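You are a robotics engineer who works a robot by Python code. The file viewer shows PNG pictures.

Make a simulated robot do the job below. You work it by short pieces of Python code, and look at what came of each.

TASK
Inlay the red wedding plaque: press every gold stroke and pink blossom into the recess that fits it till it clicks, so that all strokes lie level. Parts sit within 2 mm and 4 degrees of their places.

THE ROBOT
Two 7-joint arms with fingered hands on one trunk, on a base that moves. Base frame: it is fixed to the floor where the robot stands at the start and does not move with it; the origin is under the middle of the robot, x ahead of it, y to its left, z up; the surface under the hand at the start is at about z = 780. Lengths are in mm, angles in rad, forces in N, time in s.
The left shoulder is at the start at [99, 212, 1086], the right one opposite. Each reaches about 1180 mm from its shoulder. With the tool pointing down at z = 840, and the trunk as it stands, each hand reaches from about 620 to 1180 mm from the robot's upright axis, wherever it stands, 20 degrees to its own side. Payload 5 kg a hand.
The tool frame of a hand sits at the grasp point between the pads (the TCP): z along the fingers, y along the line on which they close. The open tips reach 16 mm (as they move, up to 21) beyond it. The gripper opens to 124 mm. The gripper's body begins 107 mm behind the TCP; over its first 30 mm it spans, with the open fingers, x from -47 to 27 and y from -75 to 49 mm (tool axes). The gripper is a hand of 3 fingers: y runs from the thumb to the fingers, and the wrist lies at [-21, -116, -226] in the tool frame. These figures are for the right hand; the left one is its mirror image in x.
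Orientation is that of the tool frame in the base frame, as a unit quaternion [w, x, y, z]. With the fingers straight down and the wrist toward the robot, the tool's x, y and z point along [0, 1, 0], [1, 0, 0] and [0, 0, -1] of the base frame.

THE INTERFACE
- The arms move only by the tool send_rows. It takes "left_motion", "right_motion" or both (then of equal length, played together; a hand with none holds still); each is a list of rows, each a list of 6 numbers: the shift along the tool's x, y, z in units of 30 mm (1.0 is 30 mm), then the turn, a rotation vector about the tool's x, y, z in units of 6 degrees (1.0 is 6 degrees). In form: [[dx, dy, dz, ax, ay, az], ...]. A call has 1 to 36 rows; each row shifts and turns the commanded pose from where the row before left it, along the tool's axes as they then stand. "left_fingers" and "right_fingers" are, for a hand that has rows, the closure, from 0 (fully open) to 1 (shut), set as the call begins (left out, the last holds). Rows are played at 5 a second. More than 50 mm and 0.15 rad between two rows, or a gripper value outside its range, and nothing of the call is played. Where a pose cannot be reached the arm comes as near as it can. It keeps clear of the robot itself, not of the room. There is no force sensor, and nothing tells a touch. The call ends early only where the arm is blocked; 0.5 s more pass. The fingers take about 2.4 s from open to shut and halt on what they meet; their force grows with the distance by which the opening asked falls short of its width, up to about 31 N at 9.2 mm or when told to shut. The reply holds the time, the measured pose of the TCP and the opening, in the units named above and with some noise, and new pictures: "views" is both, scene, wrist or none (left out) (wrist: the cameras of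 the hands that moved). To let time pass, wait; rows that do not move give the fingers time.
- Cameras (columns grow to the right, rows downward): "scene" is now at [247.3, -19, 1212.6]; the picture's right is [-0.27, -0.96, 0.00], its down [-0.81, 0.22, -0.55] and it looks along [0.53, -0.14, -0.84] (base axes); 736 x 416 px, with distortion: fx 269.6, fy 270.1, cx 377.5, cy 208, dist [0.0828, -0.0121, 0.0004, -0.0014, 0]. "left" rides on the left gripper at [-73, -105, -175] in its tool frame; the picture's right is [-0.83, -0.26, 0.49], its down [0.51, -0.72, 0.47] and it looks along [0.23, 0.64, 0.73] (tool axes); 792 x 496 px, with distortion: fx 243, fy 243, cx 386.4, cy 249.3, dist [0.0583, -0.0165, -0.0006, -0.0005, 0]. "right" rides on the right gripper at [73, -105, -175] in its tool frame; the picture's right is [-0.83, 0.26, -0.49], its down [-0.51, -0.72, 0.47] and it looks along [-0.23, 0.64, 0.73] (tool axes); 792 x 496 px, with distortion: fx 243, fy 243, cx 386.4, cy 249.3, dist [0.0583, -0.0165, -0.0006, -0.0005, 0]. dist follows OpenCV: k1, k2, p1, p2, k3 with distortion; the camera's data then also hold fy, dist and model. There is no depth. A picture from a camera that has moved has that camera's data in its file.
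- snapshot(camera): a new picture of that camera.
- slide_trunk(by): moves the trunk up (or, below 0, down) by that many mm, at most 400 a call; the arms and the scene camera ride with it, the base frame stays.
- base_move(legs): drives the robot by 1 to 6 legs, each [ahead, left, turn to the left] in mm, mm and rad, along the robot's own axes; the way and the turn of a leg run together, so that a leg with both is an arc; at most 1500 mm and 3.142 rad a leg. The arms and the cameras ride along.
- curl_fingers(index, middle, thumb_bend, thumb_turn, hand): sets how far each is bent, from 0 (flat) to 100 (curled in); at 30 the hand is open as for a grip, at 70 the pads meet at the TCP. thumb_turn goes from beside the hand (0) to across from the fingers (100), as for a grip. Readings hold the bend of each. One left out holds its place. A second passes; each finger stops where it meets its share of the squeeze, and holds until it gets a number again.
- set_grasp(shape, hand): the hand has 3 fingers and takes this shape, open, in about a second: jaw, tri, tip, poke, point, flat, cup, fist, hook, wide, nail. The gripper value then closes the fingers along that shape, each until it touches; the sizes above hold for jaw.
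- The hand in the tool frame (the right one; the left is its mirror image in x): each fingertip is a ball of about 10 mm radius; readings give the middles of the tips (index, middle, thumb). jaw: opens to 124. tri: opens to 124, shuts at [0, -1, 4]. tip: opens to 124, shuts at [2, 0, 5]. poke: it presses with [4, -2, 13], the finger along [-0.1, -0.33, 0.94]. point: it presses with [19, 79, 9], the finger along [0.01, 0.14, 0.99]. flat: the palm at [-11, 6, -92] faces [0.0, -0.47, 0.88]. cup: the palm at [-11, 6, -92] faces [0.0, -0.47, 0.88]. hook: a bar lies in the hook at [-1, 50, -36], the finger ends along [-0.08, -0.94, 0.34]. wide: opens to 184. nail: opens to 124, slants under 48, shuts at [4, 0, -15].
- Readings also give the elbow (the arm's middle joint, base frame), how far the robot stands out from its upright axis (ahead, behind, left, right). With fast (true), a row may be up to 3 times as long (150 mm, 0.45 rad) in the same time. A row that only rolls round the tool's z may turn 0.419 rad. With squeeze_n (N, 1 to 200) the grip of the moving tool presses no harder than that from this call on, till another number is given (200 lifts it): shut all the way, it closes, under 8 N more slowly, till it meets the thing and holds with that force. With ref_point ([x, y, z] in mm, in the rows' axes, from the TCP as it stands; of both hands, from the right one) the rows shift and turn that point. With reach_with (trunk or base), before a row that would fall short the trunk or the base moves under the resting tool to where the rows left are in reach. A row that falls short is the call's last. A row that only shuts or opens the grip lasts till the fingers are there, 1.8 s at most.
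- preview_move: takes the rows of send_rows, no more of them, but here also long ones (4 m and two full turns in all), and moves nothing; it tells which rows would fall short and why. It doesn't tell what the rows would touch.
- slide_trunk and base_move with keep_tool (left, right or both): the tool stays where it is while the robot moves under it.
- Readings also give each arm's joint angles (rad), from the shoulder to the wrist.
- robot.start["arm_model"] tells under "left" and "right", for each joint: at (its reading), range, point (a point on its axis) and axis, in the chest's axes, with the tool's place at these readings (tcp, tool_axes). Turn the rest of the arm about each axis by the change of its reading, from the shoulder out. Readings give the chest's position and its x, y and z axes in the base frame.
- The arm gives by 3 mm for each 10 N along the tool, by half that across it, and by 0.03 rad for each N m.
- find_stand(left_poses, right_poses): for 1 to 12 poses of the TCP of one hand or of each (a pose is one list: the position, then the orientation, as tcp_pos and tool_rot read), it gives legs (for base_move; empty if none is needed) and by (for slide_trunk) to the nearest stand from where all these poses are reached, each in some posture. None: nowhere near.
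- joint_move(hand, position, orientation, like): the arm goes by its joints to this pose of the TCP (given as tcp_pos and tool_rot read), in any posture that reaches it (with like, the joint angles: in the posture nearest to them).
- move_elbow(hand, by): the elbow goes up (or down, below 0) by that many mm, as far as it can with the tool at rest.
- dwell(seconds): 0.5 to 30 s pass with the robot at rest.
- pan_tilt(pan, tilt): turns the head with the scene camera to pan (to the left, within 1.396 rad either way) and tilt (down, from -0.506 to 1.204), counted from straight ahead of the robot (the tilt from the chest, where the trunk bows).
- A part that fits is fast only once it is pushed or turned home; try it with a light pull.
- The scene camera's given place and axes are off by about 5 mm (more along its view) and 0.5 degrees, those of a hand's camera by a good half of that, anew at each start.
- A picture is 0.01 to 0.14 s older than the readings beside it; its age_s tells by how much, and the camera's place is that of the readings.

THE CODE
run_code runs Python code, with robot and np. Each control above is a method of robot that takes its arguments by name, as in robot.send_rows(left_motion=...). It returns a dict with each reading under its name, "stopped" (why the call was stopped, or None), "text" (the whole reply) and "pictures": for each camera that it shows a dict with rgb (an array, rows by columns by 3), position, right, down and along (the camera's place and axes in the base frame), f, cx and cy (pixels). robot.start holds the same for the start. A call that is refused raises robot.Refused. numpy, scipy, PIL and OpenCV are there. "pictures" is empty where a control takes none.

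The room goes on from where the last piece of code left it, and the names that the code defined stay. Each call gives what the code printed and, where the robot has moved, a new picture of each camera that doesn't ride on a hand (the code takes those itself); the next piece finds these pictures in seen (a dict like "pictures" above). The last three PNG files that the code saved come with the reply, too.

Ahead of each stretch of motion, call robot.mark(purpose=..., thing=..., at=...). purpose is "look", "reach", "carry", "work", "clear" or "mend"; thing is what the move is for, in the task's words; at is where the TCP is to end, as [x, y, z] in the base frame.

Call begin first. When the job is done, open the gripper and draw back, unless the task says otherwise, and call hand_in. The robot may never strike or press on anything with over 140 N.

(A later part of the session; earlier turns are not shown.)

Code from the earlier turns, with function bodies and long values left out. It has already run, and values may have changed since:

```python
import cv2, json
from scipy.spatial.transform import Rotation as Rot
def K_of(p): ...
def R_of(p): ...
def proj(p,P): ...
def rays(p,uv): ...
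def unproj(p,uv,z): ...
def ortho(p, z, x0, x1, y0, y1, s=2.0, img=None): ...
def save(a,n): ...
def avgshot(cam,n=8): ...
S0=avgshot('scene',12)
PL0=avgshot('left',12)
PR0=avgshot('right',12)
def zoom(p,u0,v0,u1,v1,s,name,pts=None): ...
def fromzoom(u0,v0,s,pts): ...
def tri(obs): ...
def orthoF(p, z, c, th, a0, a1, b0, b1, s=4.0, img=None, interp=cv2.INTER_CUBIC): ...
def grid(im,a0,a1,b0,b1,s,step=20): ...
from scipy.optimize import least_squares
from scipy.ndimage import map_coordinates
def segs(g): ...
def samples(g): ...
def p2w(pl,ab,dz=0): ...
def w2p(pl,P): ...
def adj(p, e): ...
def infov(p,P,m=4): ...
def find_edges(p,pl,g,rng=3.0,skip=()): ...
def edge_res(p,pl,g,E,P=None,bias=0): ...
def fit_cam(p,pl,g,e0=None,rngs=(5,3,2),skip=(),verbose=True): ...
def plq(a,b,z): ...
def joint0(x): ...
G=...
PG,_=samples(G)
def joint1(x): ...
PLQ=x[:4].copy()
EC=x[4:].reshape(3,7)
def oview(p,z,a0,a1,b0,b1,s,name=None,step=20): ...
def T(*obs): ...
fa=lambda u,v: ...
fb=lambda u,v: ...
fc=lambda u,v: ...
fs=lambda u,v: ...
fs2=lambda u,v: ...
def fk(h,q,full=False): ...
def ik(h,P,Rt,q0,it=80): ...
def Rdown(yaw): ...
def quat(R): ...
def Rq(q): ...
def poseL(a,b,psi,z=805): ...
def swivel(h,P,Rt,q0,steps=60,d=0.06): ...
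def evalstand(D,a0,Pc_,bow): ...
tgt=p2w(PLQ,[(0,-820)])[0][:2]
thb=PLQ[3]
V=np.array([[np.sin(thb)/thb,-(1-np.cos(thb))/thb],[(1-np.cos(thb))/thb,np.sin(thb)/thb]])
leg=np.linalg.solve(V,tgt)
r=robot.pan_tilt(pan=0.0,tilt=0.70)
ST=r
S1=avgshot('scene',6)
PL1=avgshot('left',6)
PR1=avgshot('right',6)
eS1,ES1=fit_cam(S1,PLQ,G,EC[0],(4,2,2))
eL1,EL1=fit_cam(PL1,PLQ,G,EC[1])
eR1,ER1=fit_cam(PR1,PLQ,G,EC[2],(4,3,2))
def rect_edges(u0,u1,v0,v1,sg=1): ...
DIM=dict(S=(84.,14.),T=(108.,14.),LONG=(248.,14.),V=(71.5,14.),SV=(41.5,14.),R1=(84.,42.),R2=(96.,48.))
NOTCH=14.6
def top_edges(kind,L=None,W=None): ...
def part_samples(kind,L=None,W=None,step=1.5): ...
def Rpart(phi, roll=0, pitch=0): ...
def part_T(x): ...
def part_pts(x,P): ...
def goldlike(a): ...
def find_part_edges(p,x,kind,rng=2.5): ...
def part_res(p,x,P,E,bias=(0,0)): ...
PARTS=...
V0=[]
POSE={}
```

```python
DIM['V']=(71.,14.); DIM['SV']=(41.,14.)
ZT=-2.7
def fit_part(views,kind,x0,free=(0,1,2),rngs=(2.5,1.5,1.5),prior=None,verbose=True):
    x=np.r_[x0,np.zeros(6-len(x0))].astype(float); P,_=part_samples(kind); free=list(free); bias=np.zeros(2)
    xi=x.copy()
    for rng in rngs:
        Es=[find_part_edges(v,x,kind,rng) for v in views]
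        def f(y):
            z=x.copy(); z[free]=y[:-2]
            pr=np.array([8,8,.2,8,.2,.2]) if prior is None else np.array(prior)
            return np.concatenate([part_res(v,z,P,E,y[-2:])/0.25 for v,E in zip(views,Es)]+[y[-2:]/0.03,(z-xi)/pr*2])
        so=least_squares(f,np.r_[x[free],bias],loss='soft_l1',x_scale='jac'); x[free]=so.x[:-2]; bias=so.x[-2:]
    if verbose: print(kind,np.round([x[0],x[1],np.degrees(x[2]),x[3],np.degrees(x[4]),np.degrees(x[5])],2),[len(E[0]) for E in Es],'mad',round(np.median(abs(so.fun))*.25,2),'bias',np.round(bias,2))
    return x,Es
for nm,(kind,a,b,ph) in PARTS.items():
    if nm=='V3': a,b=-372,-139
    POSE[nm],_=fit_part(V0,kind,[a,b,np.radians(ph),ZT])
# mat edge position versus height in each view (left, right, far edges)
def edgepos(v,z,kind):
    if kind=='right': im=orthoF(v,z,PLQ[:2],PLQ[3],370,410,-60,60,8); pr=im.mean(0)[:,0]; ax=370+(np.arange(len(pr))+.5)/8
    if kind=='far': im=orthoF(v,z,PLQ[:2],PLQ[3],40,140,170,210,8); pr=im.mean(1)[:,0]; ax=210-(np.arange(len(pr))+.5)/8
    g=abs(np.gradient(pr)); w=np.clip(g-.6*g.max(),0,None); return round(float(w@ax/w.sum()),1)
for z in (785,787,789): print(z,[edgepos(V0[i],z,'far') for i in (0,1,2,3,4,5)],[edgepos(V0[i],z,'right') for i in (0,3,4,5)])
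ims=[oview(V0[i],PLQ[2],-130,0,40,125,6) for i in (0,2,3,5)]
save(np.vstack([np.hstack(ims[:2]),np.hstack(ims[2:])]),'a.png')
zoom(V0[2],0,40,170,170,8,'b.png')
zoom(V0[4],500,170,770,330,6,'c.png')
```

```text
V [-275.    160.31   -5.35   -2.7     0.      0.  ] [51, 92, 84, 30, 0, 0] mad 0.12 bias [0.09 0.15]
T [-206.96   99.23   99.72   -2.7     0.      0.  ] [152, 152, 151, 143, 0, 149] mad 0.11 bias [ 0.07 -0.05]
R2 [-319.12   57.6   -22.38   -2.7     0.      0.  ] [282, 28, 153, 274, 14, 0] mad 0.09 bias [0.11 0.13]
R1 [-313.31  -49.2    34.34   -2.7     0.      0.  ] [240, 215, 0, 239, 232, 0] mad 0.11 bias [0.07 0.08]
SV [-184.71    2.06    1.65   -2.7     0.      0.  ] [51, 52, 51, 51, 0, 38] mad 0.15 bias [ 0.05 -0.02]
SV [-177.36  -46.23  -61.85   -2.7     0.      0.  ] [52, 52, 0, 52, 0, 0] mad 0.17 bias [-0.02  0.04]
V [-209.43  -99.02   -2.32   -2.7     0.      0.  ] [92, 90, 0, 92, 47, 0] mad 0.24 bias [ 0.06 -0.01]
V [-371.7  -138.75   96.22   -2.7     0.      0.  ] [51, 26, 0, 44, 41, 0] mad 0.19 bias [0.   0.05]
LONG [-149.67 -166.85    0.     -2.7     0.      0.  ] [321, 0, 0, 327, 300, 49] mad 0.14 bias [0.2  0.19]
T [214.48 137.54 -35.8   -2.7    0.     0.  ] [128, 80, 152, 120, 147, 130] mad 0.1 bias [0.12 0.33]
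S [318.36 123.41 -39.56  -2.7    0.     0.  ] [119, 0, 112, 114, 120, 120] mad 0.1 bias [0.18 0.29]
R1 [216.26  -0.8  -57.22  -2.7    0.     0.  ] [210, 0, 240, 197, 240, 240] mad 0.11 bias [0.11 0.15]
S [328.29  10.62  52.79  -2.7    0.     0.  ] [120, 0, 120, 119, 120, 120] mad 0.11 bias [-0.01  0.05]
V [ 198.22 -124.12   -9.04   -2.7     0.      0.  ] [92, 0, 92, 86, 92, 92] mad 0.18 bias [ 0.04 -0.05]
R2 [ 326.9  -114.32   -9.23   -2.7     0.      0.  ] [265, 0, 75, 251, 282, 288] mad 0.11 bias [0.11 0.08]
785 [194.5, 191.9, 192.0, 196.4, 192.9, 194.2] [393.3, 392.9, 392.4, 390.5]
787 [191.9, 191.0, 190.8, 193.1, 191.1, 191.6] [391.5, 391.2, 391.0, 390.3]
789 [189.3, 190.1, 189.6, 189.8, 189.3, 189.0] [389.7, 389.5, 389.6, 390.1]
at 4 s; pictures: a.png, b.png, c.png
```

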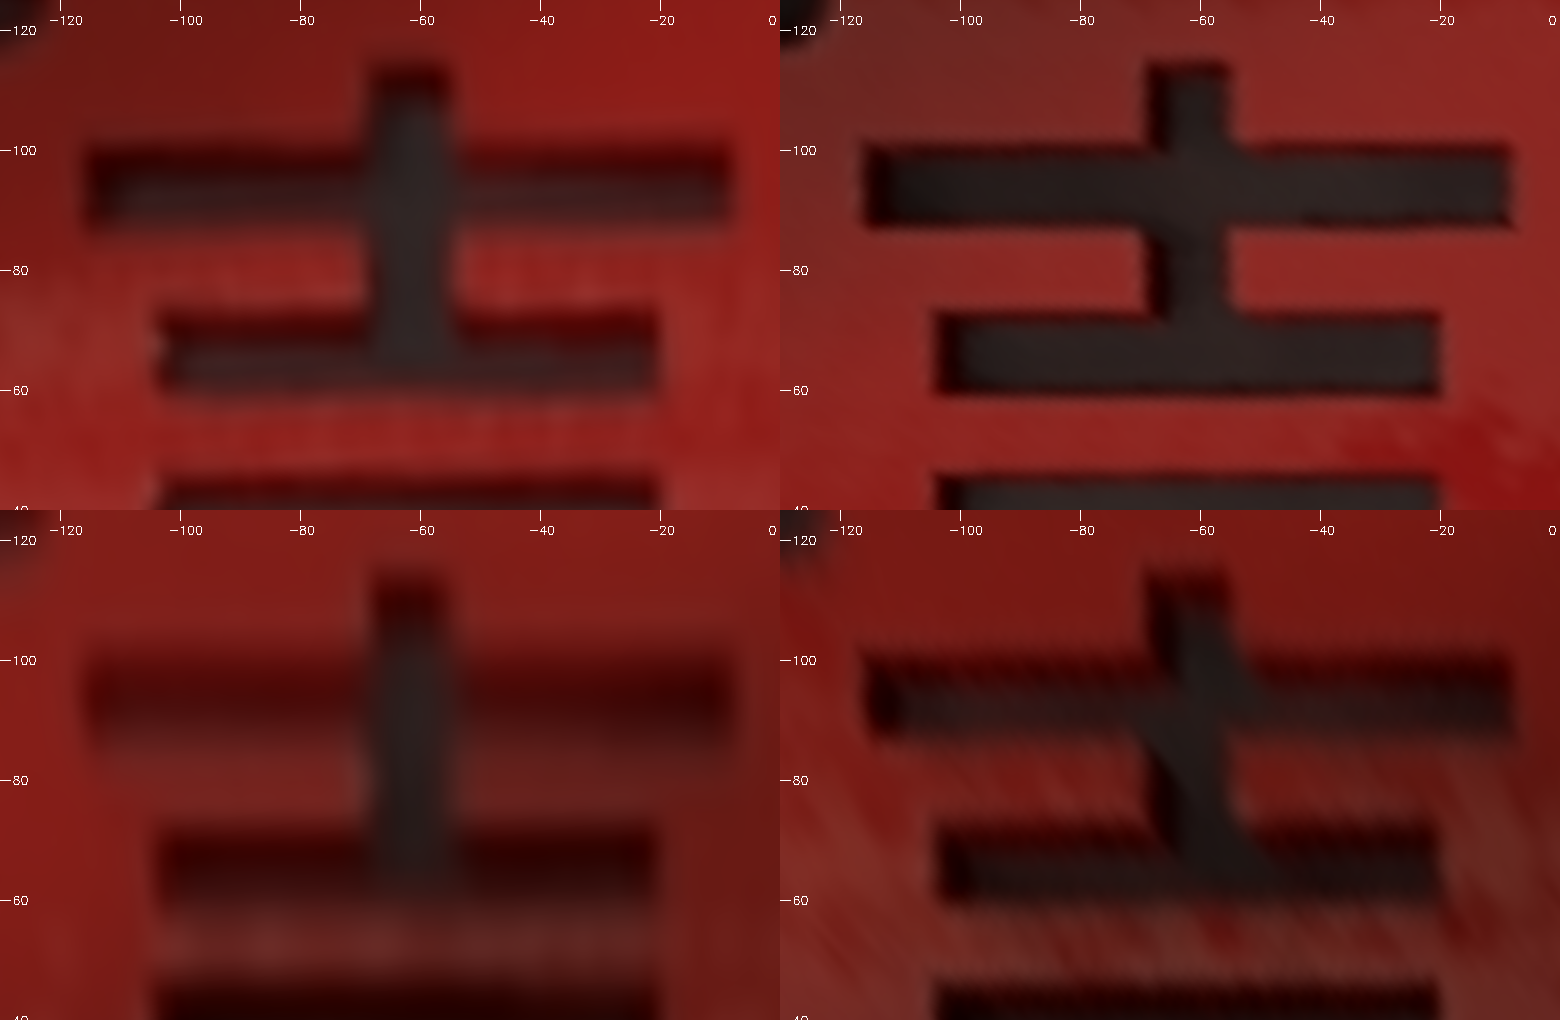

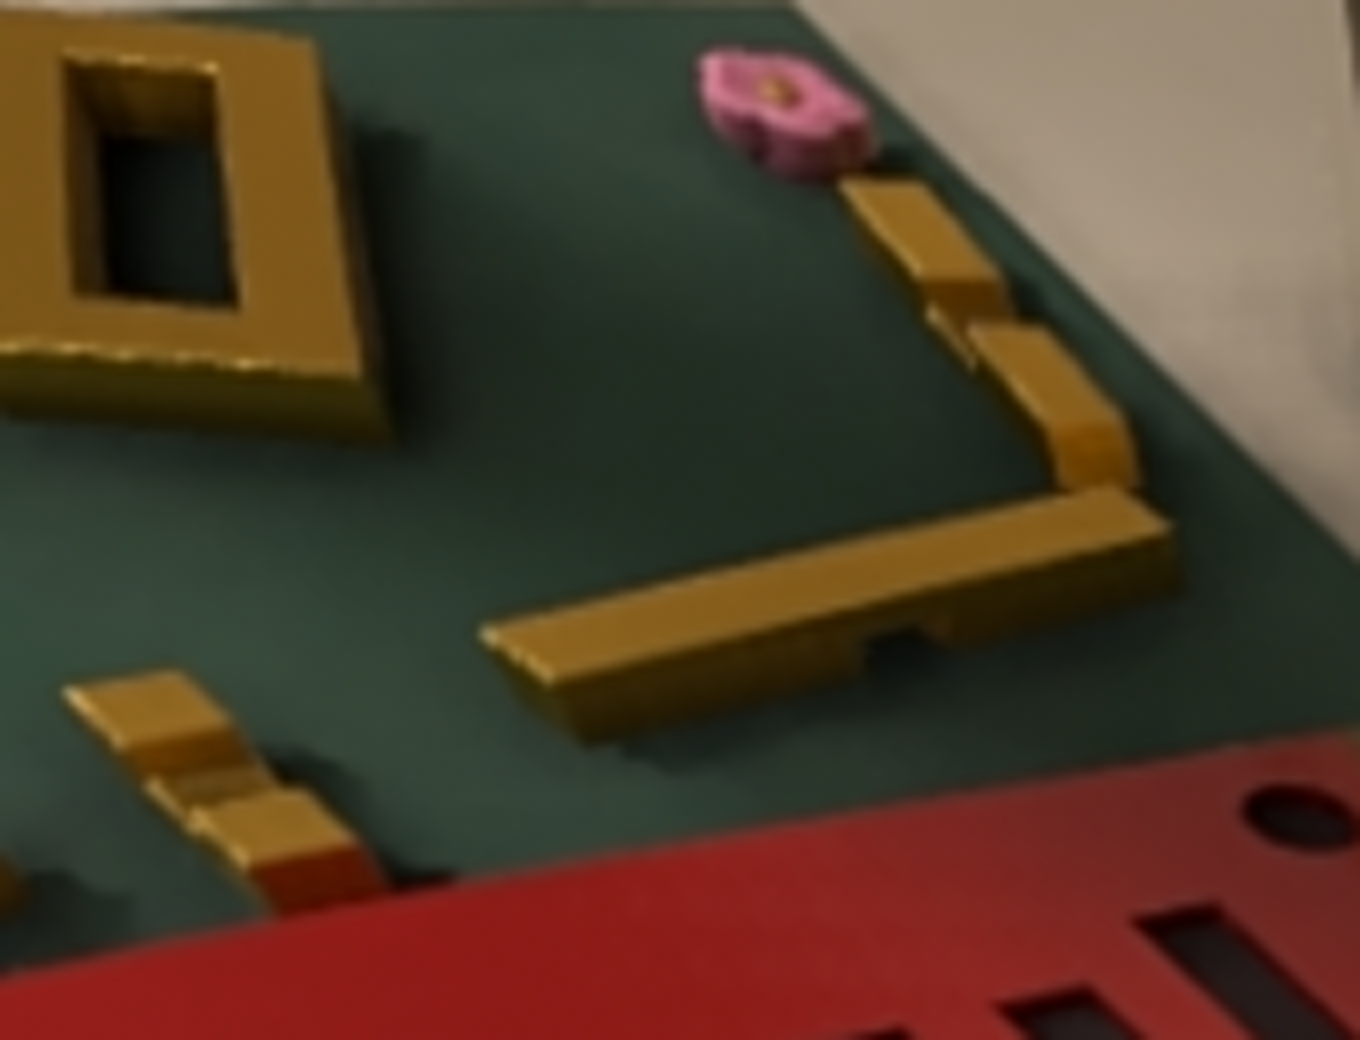

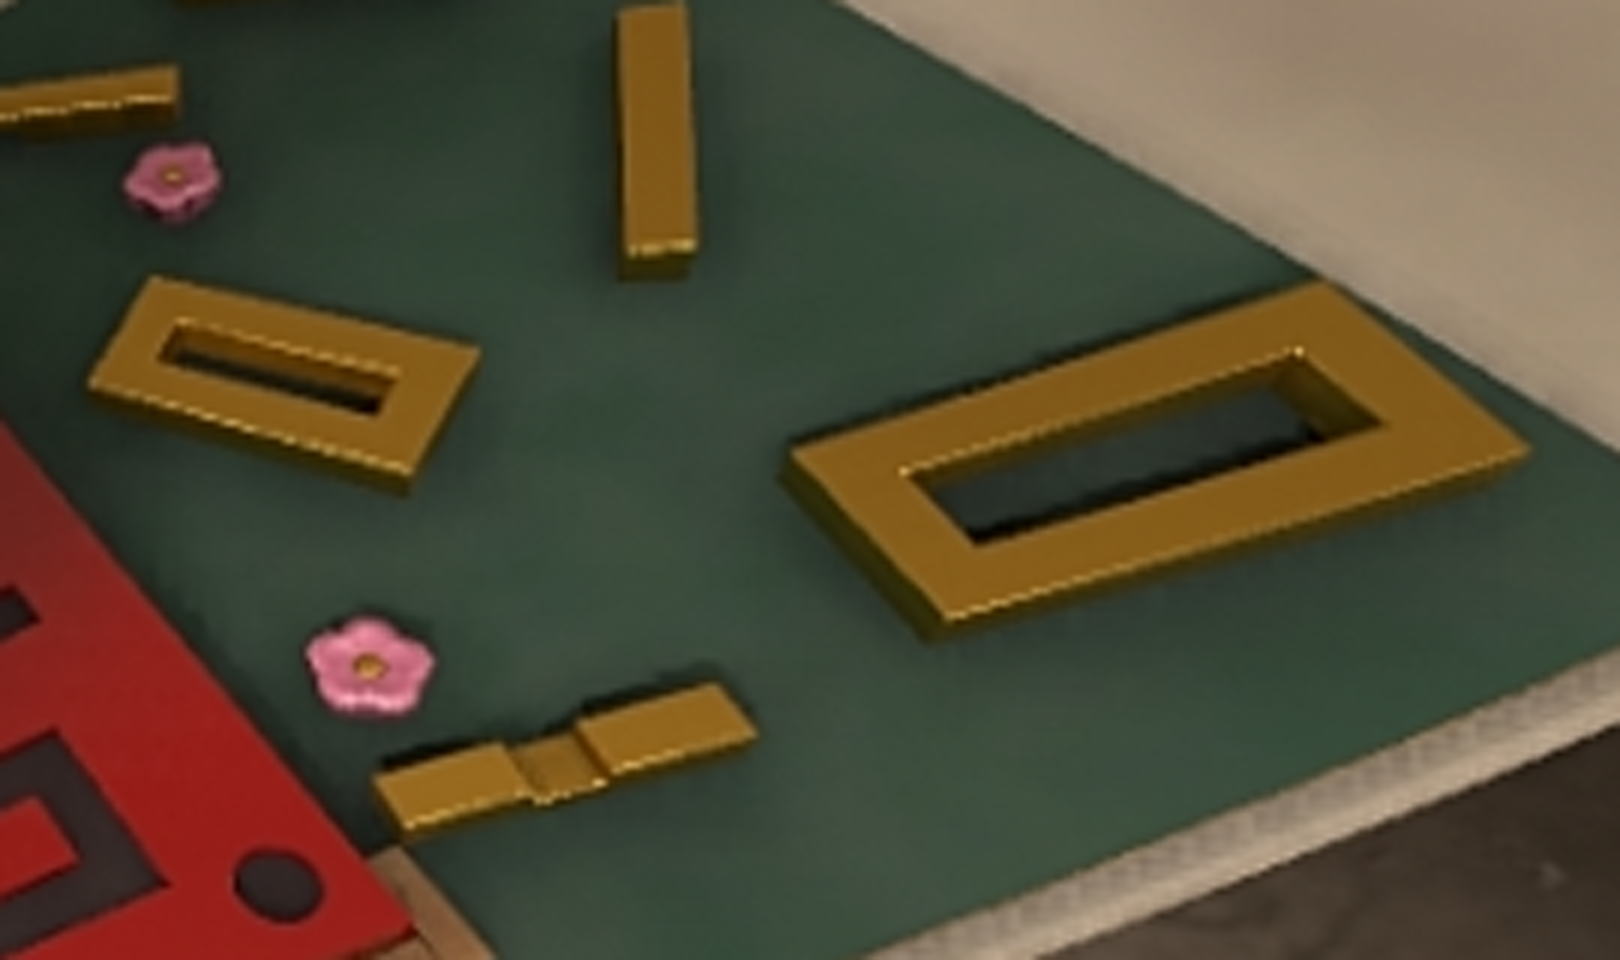

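```python
from scipy.interpolate import PchipInterpolator
from scipy.spatial.transform import Slerp
PLQ0=PLQ.copy()   # all picture fits are made against this plaque frame
OBS=[]
def locate(p,cam,e0=None,skip=(),store=True,rngs=(4,2.5,1.75),verbose=True):
    e=np.r_[(MOUNT[cam] if e0 is None else e0)[:6],0.1]; ei=e.copy()
    for r in rngs:
        E=find_edges(adj(p,e),PLQ,G,r,skip)
        so=least_squares(lambda x:np.r_[edge_res(adj(p,x),PLQ,G,E,PG,x[6])/0.25,(x[:3]-ei[:3])/1.0*2,(x[3:6]-ei[3:6])/0.003*2,(x[6]-.1)/0.05],e,loss='soft_l1',x_scale=[1,1,1,.003,.003,.003,.1]); e=so.x
    n=len(E[0]); q=adj(p,e); q['e']=e; q['n']=n; q['E']=E
    if verbose: print(cam,'n',n,'mad',np.round(np.median(abs(so.fun[:n]))*.25,3) if n else None,'e',np.round(e[:3],2),np.round(np.degrees(e[3:6]),2))
    if store and n>250: OBS.append((cam,{k:p[k] for k in('position','right','down','along')},{k:q[k] for k in('position','right','down','along')}))
    return q
MOUNT=dict(scene=EC[0][:6].copy(),left=EC[1][:6].copy(),right=EC[2][:6].copy())
for cam,p_,v in zip(('scene','left','right')*2,(S0,PL0,PR0,S1,PL1,PR1),V0):
    OBS.append((cam,{k:p_[k] for k in('position','right','down','along')},{k:v[k] for k in('position','right','down','along')}))
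def bundle():
    # d: shift and yaw of the true plaque against PLQ
    def f(x):
        d=x[:4]; m=dict(scene=x[4:10],left=x[10:16],right=x[16:22]); r=[]
        Rz=Rot.from_rotvec([0,0,d[3]]).as_matrix()
        for cam,nom,fit in OBS:
            q=adj(nom,m[cam]); Pf=Rz@(fit['position']-PLQ[:3])+PLQ[:3]+d[:3]; Rf=R_of(fit)@Rz.T
            r+=[(q['position']-Pf)/0.7,Rot.from_matrix(R_of(q).T@Rf).as_rotvec()/0.0018]
        r+=[m['scene'][:3]/np.array([3,3,6]),m['scene'][3:]/.007]
        for h in('left','right'): r+=[m[h][:3]/np.array([1.7,1.7,3]),m[h][3:]/.005]
        return np.concatenate(r)
    so=least_squares(f,np.zeros(22),x_scale='jac'); sd=np.sqrt(np.diag(np.linalg.inv(so.jac.T@so.jac)))
    print('plaque shift',np.round(so.x[:3],2),'+-',np.round(sd[:3],2),'yaw',round(np.degrees(so.x[3]),3),'rms',round(np.sqrt(np.mean(so.fun**2)),2))
    for i,c in enumerate(('scene','left','right')): print(c,np.round(so.x[4+6*i:7+6*i],2),np.round(np.degrees(so.x[7+6*i:10+6*i]),2))
    return so.x
xb=bundle()
def W3(a,b,z): return p2w(PLQ,[(a,b)],z)[0]          # z relative to the plaque's top
def RP(psi): return Rdown(PLQ[3]+np.radians(psi))
def loc3(P): return np.r_[w2p(PLQ,P)[0],P[2]-PLQ[2]]
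def psi_of(R): return np.degrees((np.arctan2(R[1,1],R[0,1])-PLQ[3]+np.pi)%(2*np.pi)-np.pi)
CMD={'left':(np.array([489.6,-92.5,1070.7]),Rdown(-0.3235)),'right':(np.array([219.4,-454.3,1036.]),Rdown(-0.3235))}
def to_rows(P,R,poses):
    rows=[]
    for P2,R2 in poses:
        rows.append([float(v) for v in np.r_[R.T@(P2-P)/30,Rot.from_matrix(R.T@R2).as_rotvec()/np.radians(6)]]); P,R=P2,R2
    return rows
def path(h,wps,v=42.,w=0.13,n=None,ease=True):
    # wps: list of (P,R); smooth path from the commanded pose
    Ps=np.array([CMD[h][0]]+[a for a,b in wps]); Rs=[CMD[h][1]]+[b for a,b in wps]
    rv=[np.zeros(3)]
    for i in range(1,len(Rs)): rv.append(rv[-1]+Rot.from_matrix(Rs[i]@Rs[i-1].T).as_rotvec())
    rv=np.array(rv)
    d=np.maximum(np.maximum(np.linalg.norm(np.diff(Ps,axis=0),axis=1)/v,np.linalg.norm(np.diff(rv,axis=0),axis=1)/w),0.05)
    for i in range(len(d)):
        if len(d)>1 and (i==0 or i==len(d)-1): d[i]=max(d[i],min(1.6,d[i]*2.5))
    s=np.r_[0,np.cumsum(d)]; fP=PchipInterpolator(s,Ps); fR=PchipInterpolator(s,rv)
    N=n or max(1,int(np.ceil(s[-1]*(1.15 if ease else 1))))
    while True:
        t=np.arange(1,N+1)/N
        if ease and N>3: t=0.6*t+0.4*(0.5-0.5*np.cos(np.pi*t))
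        poses=[(fP(x*s[-1]),Rot.from_rotvec(fR(x*s[-1])).as_matrix()@Rs[0]) for x in t]; poses[-1]=(Ps[-1],Rs[-1])
        rows=np.array(to_rows(*CMD[h],poses))
        if np.linalg.norm(rows[:,:3],axis=1).max()*30<49.5 and np.linalg.norm(rows[:,3:],axis=1).max()*np.radians(6)<0.148: return poses
        N+=1
def report(h,r):
    P=np.array(r[h+'_tcp_pos']); R=Rq(r[h+'_tool_rot'])
    print(f"t={r['clock']} {h} at",np.round(loc3(P),1),'psi',round(psi_of(R),1),'| meas-cmd',np.round(loc3(P)-loc3(CMD[h][0]),1),np.round(np.degrees(Rot.from_matrix(CMD[h][1].T@R).as_rotvec()),2),'w',r[h+'_width'],r[h+'_fingertips'],'stopped:',r['stopped'])
def play(h,poses,fingers=None,views='none',**kw):
    global ST
    rows=to_rows(*CMD[h],poses); a={h+'_motion':rows}
    if fingers is not None: a[h+'_fingers']=float(fingers)
    if views!='none': a['views']=views
    r=robot.send_rows(**a,**kw); CMD[h]=poses[-1]; ST=r; report(h,r)
    if r['stopped']: print(r['text'])
    return r
def go(h,wps,fingers=None,views='none',v=42.,w=0.13,n=None,ease=True,**kw): return play(h,path(h,wps,v,w,n,ease),fingers,views,**kw)
def mark(purpose,thing,P): robot.mark(purpose=purpose,thing=thing,at=[float(round(x,1)) for x in P])
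def preview(h,wps,**k):
    r=robot.preview_move(**{h+'_motion':to_rows(*CMD[h],path(h,wps,**k))}); print(r['text'])
x=POSE['R2a']
preview('left',[(W3(x[0],x[1],45),RP(np.degrees(x[2])))])
print(loc3(CMD['left'][0]),psi_of(CMD['left'][1]))
```

```text
plaque shift [ 0.98 -0.44  0.5 ] +- [1.23 1.14 1.44] yaw -0.147 rms 0.58
scene [-2.56  1.37 -7.33] [ 0.26 -0.26 -0.18]
left [ 2.12 -0.87  1.17] [-0.27  0.57  0.13]
right [ 0.68 -1.73  1.19] [-0.08  0.15  0.21]
every row is in reach
left fingertips at the last pose, as now bent (base frame): [[801.0, 97.0, 848.0], [817.0, 116.0, 847.0], [699.0, 197.0, 850.0]]
[  -5.95451385 -116.6800263   263.36574968] -0.1073336467266682
at 4 s; pictures: scene
```

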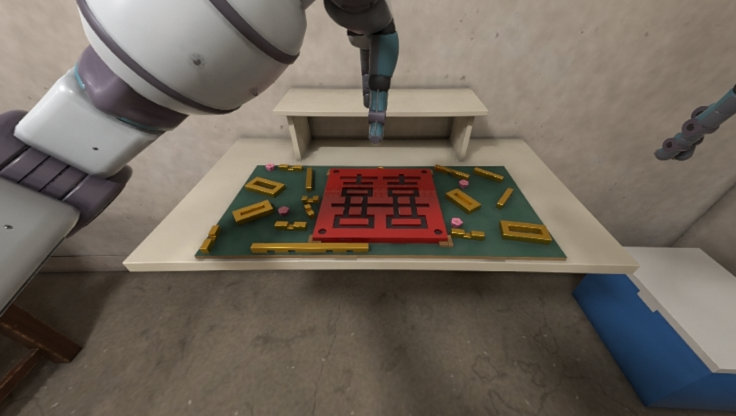

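```python
MOUNT=dict(scene=EC[0][:6].copy(),left=np.r_[3.0,0.1,0.8,np.radians([-0.34,0.52,0.02])],right=np.r_[0.7,-1.2,1.5,np.radians([-0.01,0.09,0.12])])
x=POSE['R2a']; Pp=W3(x[0],x[1],35)
mark('reach','gold stroke (large ring)',W3(x[0],x[1],-14))
r=robot.set_grasp(shape='tip',hand='left'); report('left',r); print(r['left_bend'])
r=go('left',[(W3(x[0]+25,x[1]-15,70),RP(np.degrees(x[2])+2)),(Pp,RP(np.degrees(x[2])))],fingers=0.48)
print(r['text'])
q=locate(avgshot('left',3),'left'); save(q['rgb'],'a.png')
fit_part([q],'R2',POSE['R2a']);
```

```text
t=4.4 left at [  -6.4 -117.3  263.4] psi -0.1 | meas-cmd [-0.4 -0.7  0. ] [-0.07  0.09  0.02] w 115.9 [[-0.8, 70.9, 2.4], [13.6, -4.4, -52.3], [0.0, -71.6, 1.7]] stopped: None
[31.0, 91.0, 30.0, 97.0]
t=7.6 left at [-319.    54.7   33.6] psi -22.2 | meas-cmd [ 0.2 -2.9 -1.4] [ 0.14 -0.31 -0.2 ] w 64.0 [[0.1, 41.8, 5.0], [12.8, -3.6, -57.0], [-0.7, -44.5, 4.2]] stopped: None
clock: 7.6
left_tcp_pos: [751.1, 150.3, 840.9]
left_tool_rot: [0.0, 0.909, 0.418, -0.003]
left_width: 64.0
left_shape: tip
left_bend: [49.0, 93.0, 49.0, 100.0]
left_fingertips: [[0.1, 41.8, 5.0], [12.8, -3.6, -57.0], [-0.7, -44.5, 4.2]]
left_joint angles: [1.803, 0.941, -1.026, 1.576, 1.234, -1.143, 0.175]
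left_elbow: [374.2, 551.8, 981.0]
right_tcp_pos: [218.7, -453.9, 1036.2]
right_tool_rot: [0.001, 0.813, 0.583, 0.0]
right_width: 123.8
right_shape: jaw
right_bend: [30.0, 30.0, 30.0, 97.0]
right_fingertips: [[9.6, 70.5, 3.9], [-16.2, 71.7, 5.4], [-0.2, -72.1, 1.6]]
right_joint angles: [1.026, 2.028, -0.194, 2.271, 1.646, -0.939, 0.691]
right_elbow: [-335.1, -503.6, 1286.3]
left joints allow a turn about the tool's z of: [2.793, -2.967]
trunk travel left (down, up): [-275.0, 289.0]
robot x, y, heading: [-180.4, 124.1, -0.324]
stands out: [941.0, 297.0, 672.0, 739.0]
chest position: [-101.2, 99.5, 1098.1]
chest axes: [[0.7649, -0.257, -0.5906], [0.3184, 0.948, -0.0002], [0.5599, -0.1879, 0.807]]
head pan, tilt: [0.002, 0.7]
left n 715 mad 0.052 e [ 3.43  0.78 -0.69] [-0.25  0.49 -0.  ]
R2 [-319.24   57.82  -22.49   -2.7     0.      0.  ] [222] mad 0.08 bias [0.   0.03]
at 8 s; pictures: scene, a.png
```

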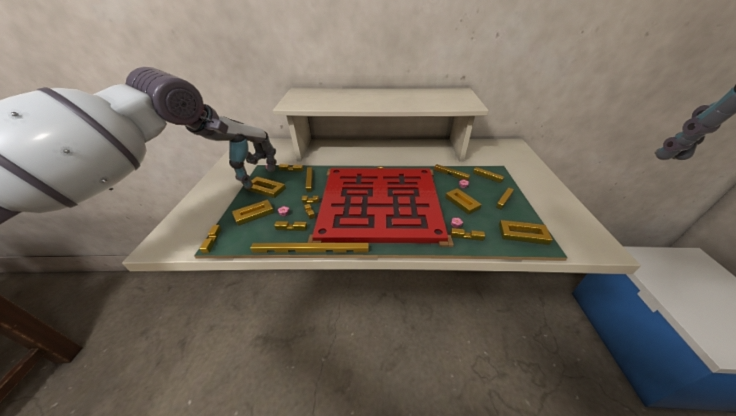

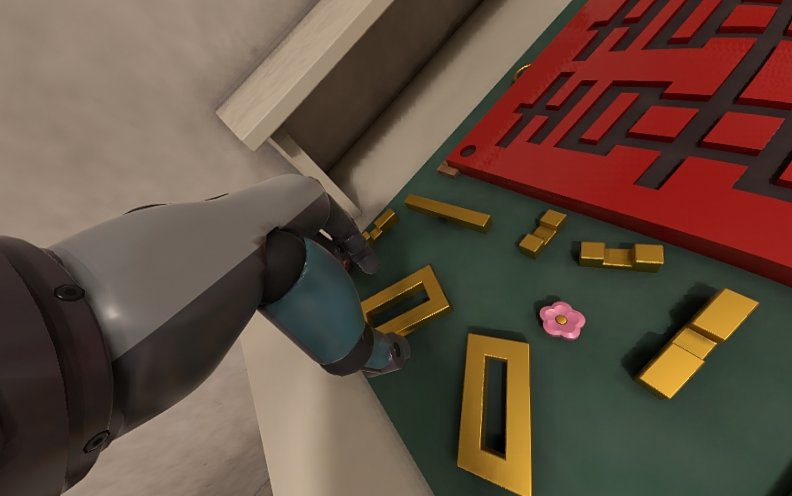

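```python
def tcp_of(r,h): return np.array(r[h+'_tcp_pos']),Rq(r[h+'_tool_rot'])
HE={'left':[],'right':[]}
def add_he(h,r,q):
    P,R=tcp_of(r,h); HE[h].append((R.T@(q['position']-P),R_of(q)@R))
def he(h):
    t=np.mean([a for a,b in HE[h]],0); u,_,vt=np.linalg.svd(np.mean([b for a,b in HE[h]],0)); return t,u@vt
add_he('left',robot.start,V0[1]); add_he('right',robot.start,V0[2]); add_he('left',ST,q)
for a,b in HE['left']: print(np.round(a,2))
def tcp_from_cam(h,q):
    t,M=he(h); R=R_of(q).T@M; return q['position']-R@t,R
P,R=tcp_from_cam('left',q); print(loc3(P),psi_of(R))
tips=np.array(ST['left_fingertips'])@R.T+P
def ballpts(p,c,r=10,n=24):
    d=c-p['position']; d/=np.linalg.norm(d); e1=np.cross(d,[0,0,1.]); e1/=np.linalg.norm(e1); e2=np.cross(d,e1)
    an=np.linspace(0,2*np.pi,n,endpoint=False); return proj(p,c+r*(np.outer(np.cos(an),e1)+np.outer(np.sin(an),e2)))
zoom(q,310,210,470,390,7,'a.png',np.vstack([ballpts(q,t) for t in tips]))
zoom(q,500,195,680,345,7,'b.png')
sc=adj(avgshot('scene',4),MOUNT['scene']); sc=locate(avgshot('scene',4),'scene')
zoom(sc,205,120,305,220,10,'c.png',np.vstack([ballpts(sc,t) for t in tips]))
```

```text
[ -73.88 -106.74 -172.3 ]
[ -73.94 -107.32 -172.8 ]
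[-318.83566417   54.30469535   33.72525766] -22.171407091768987
scene n 1196 mad 0.076 e [-1.48  2.36 -7.59] [ 0.24 -0.36 -0.26]
at 8 s; pictures: a.png, b.png, c.png
```

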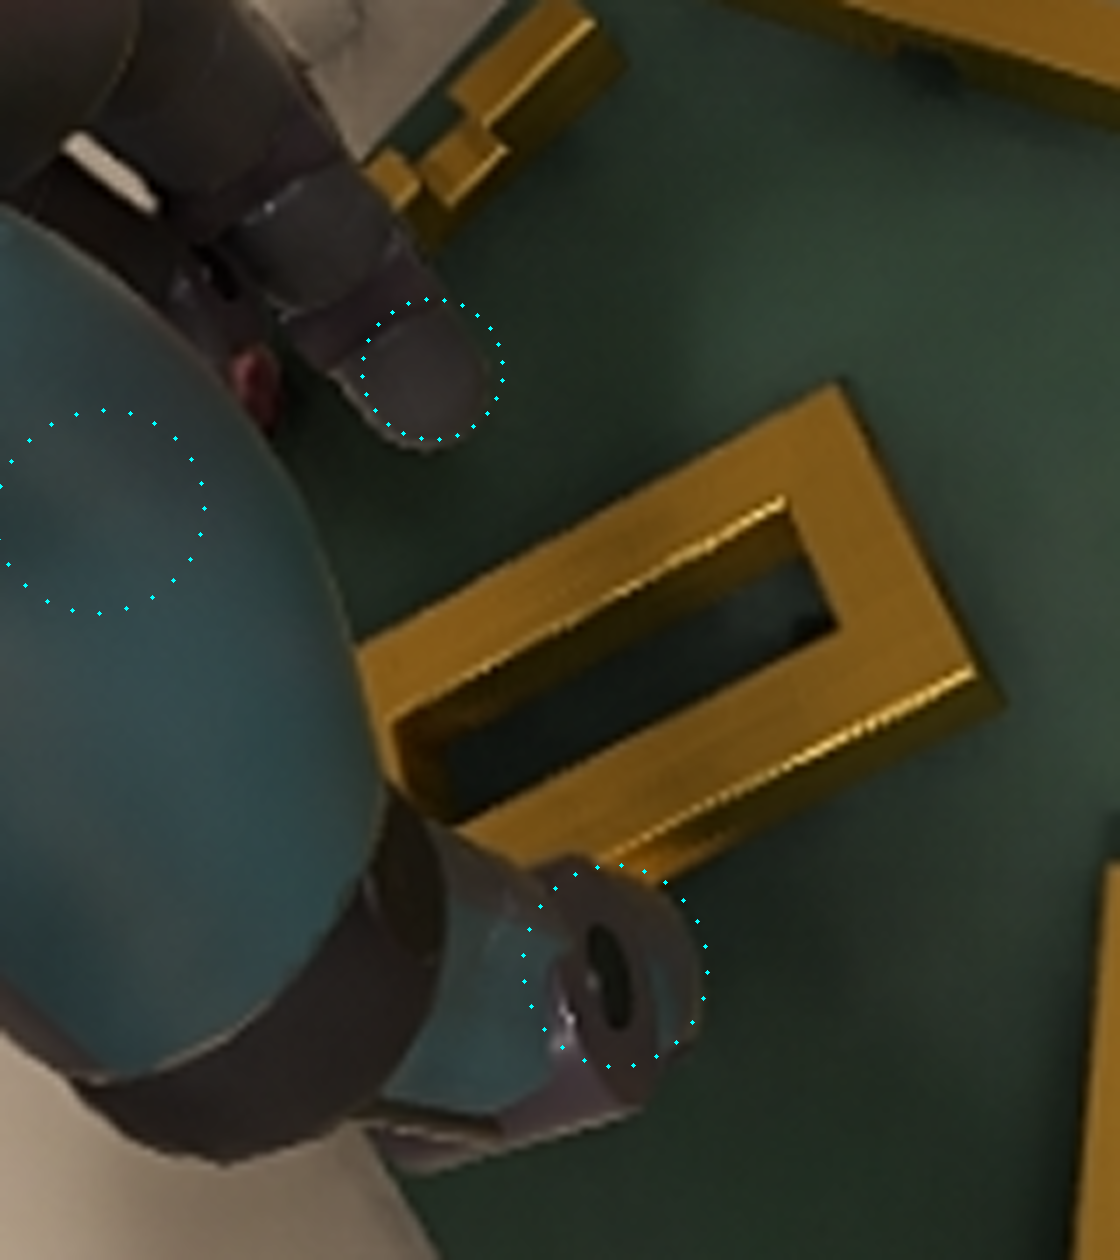

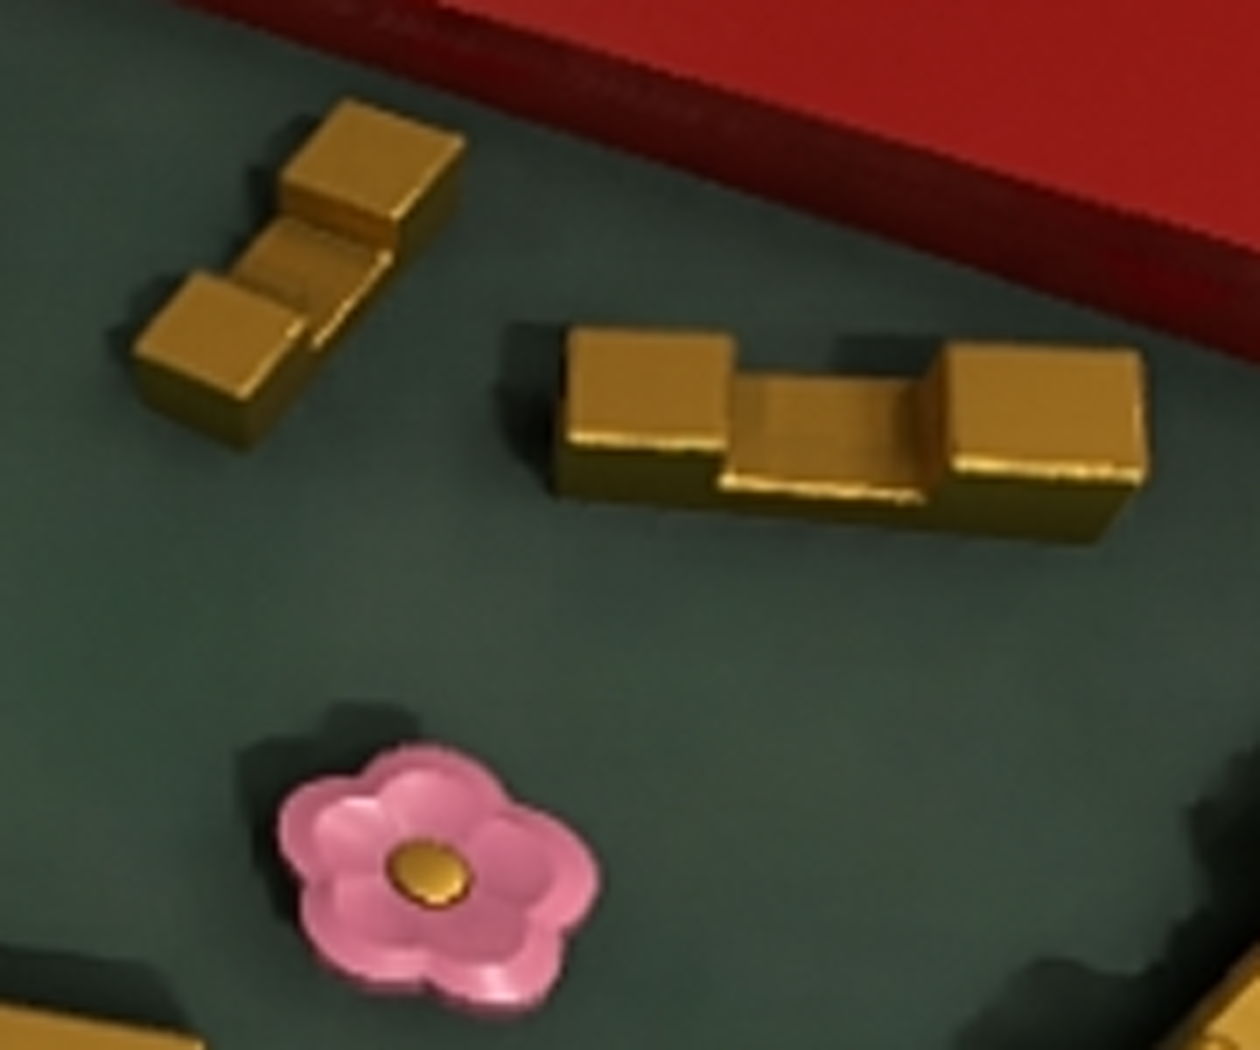

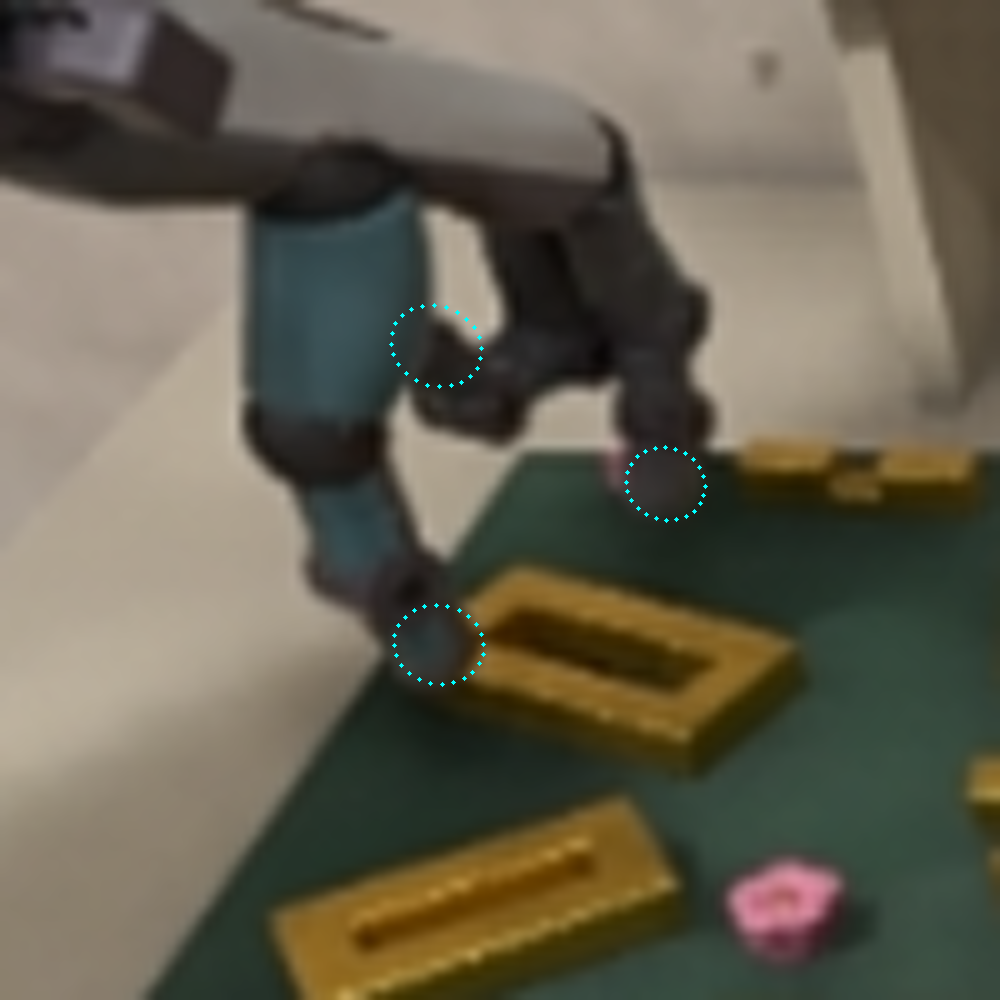

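```python
def box_lines(kind,x,H=16,inset=0):
    L,W=DIM[kind]; c,R=part_T(x); Ls=[]
    top=[np.array([su*L/2,sv*W/2,0]) for su,sv in((-1,-1),(1,-1),(1,1),(-1,1))]
    bot=[np.array([su*(L/2-inset),sv*(W/2-inset),-H]) for su,sv in((-1,-1),(1,-1),(1,1),(-1,1))]
    for i in range(4): Ls+=[(top[i],top[(i+1)%4]),(bot[i],bot[(i+1)%4]),(top[i],bot[i])]
    return [(c+R@a,c+R@b) for a,b in Ls]
def dots(p,lines,step=2.0):
    pts=[]
    for a,b in lines:
        n=max(2,int(np.linalg.norm(b-a)/step)); pts.append(a+(b-a)*np.linspace(0,1,n)[:,None])
    return proj(p,np.vstack(pts))
def zoomg(p,u0,v0,u1,v1,s,name=None,pts=None,gam=0.7,rad=1):
    h,w=p['rgb'].shape[:2]; u0=int(max(0,u0)); v0=int(max(0,v0)); u1=int(min(w,u1)); v1=int(min(h,v1))
    im=(255*(np.clip(p['rgb'],0,255)/255.)**gam).astype(np.uint8)[v0:v1,u0:u1]
    z=cv2.resize(im,None,fx=s,fy=s,interpolation=cv2.INTER_CUBIC)
    if pts is not None:
        for u,v in pts: cv2.circle(z,(int(round((u-u0+.5)*s-.5)),int(round((v-v0+.5)*s-.5))),rad,(0,255,255),-1)
    if name: save(z,name)
    return z
xs={n:fit_part([q],PARTS[n][0],POSE[n])[0] for n in('SV1','SV2','T1','V1')}
zoomg(q,510,200,670,280,10,'a.png',dots(q,box_lines('SV',xs['SV1'])+box_lines('SV',xs['SV2'])))
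zoomg(q,360,185,500,250,11,'b.png',dots(q,box_lines('T',xs['T1'])+box_lines('V',xs['V1']),3))
zoomg(q,430,90,680,230,6,'c.png')
```

```text
SV [-184.62    2.26    1.62   -2.7     0.      0.  ] [52] mad 0.06 bias [-0.01 -0.21]
SV [-177.72  -46.21  -61.67   -2.7     0.      0.  ] [52] mad 0.14 bias [-0.01 -0.45]
T [-206.84   99.4    99.71   -2.7     0.      0.  ] [150] mad 0.07 bias [-0.07 -0.12]
V [-274.67  160.14   -5.86   -2.7     0.      0.  ] [57] mad 0.18 bias [0.07 0.03]
at 8 s; pictures: a.png, b.png, c.png
```

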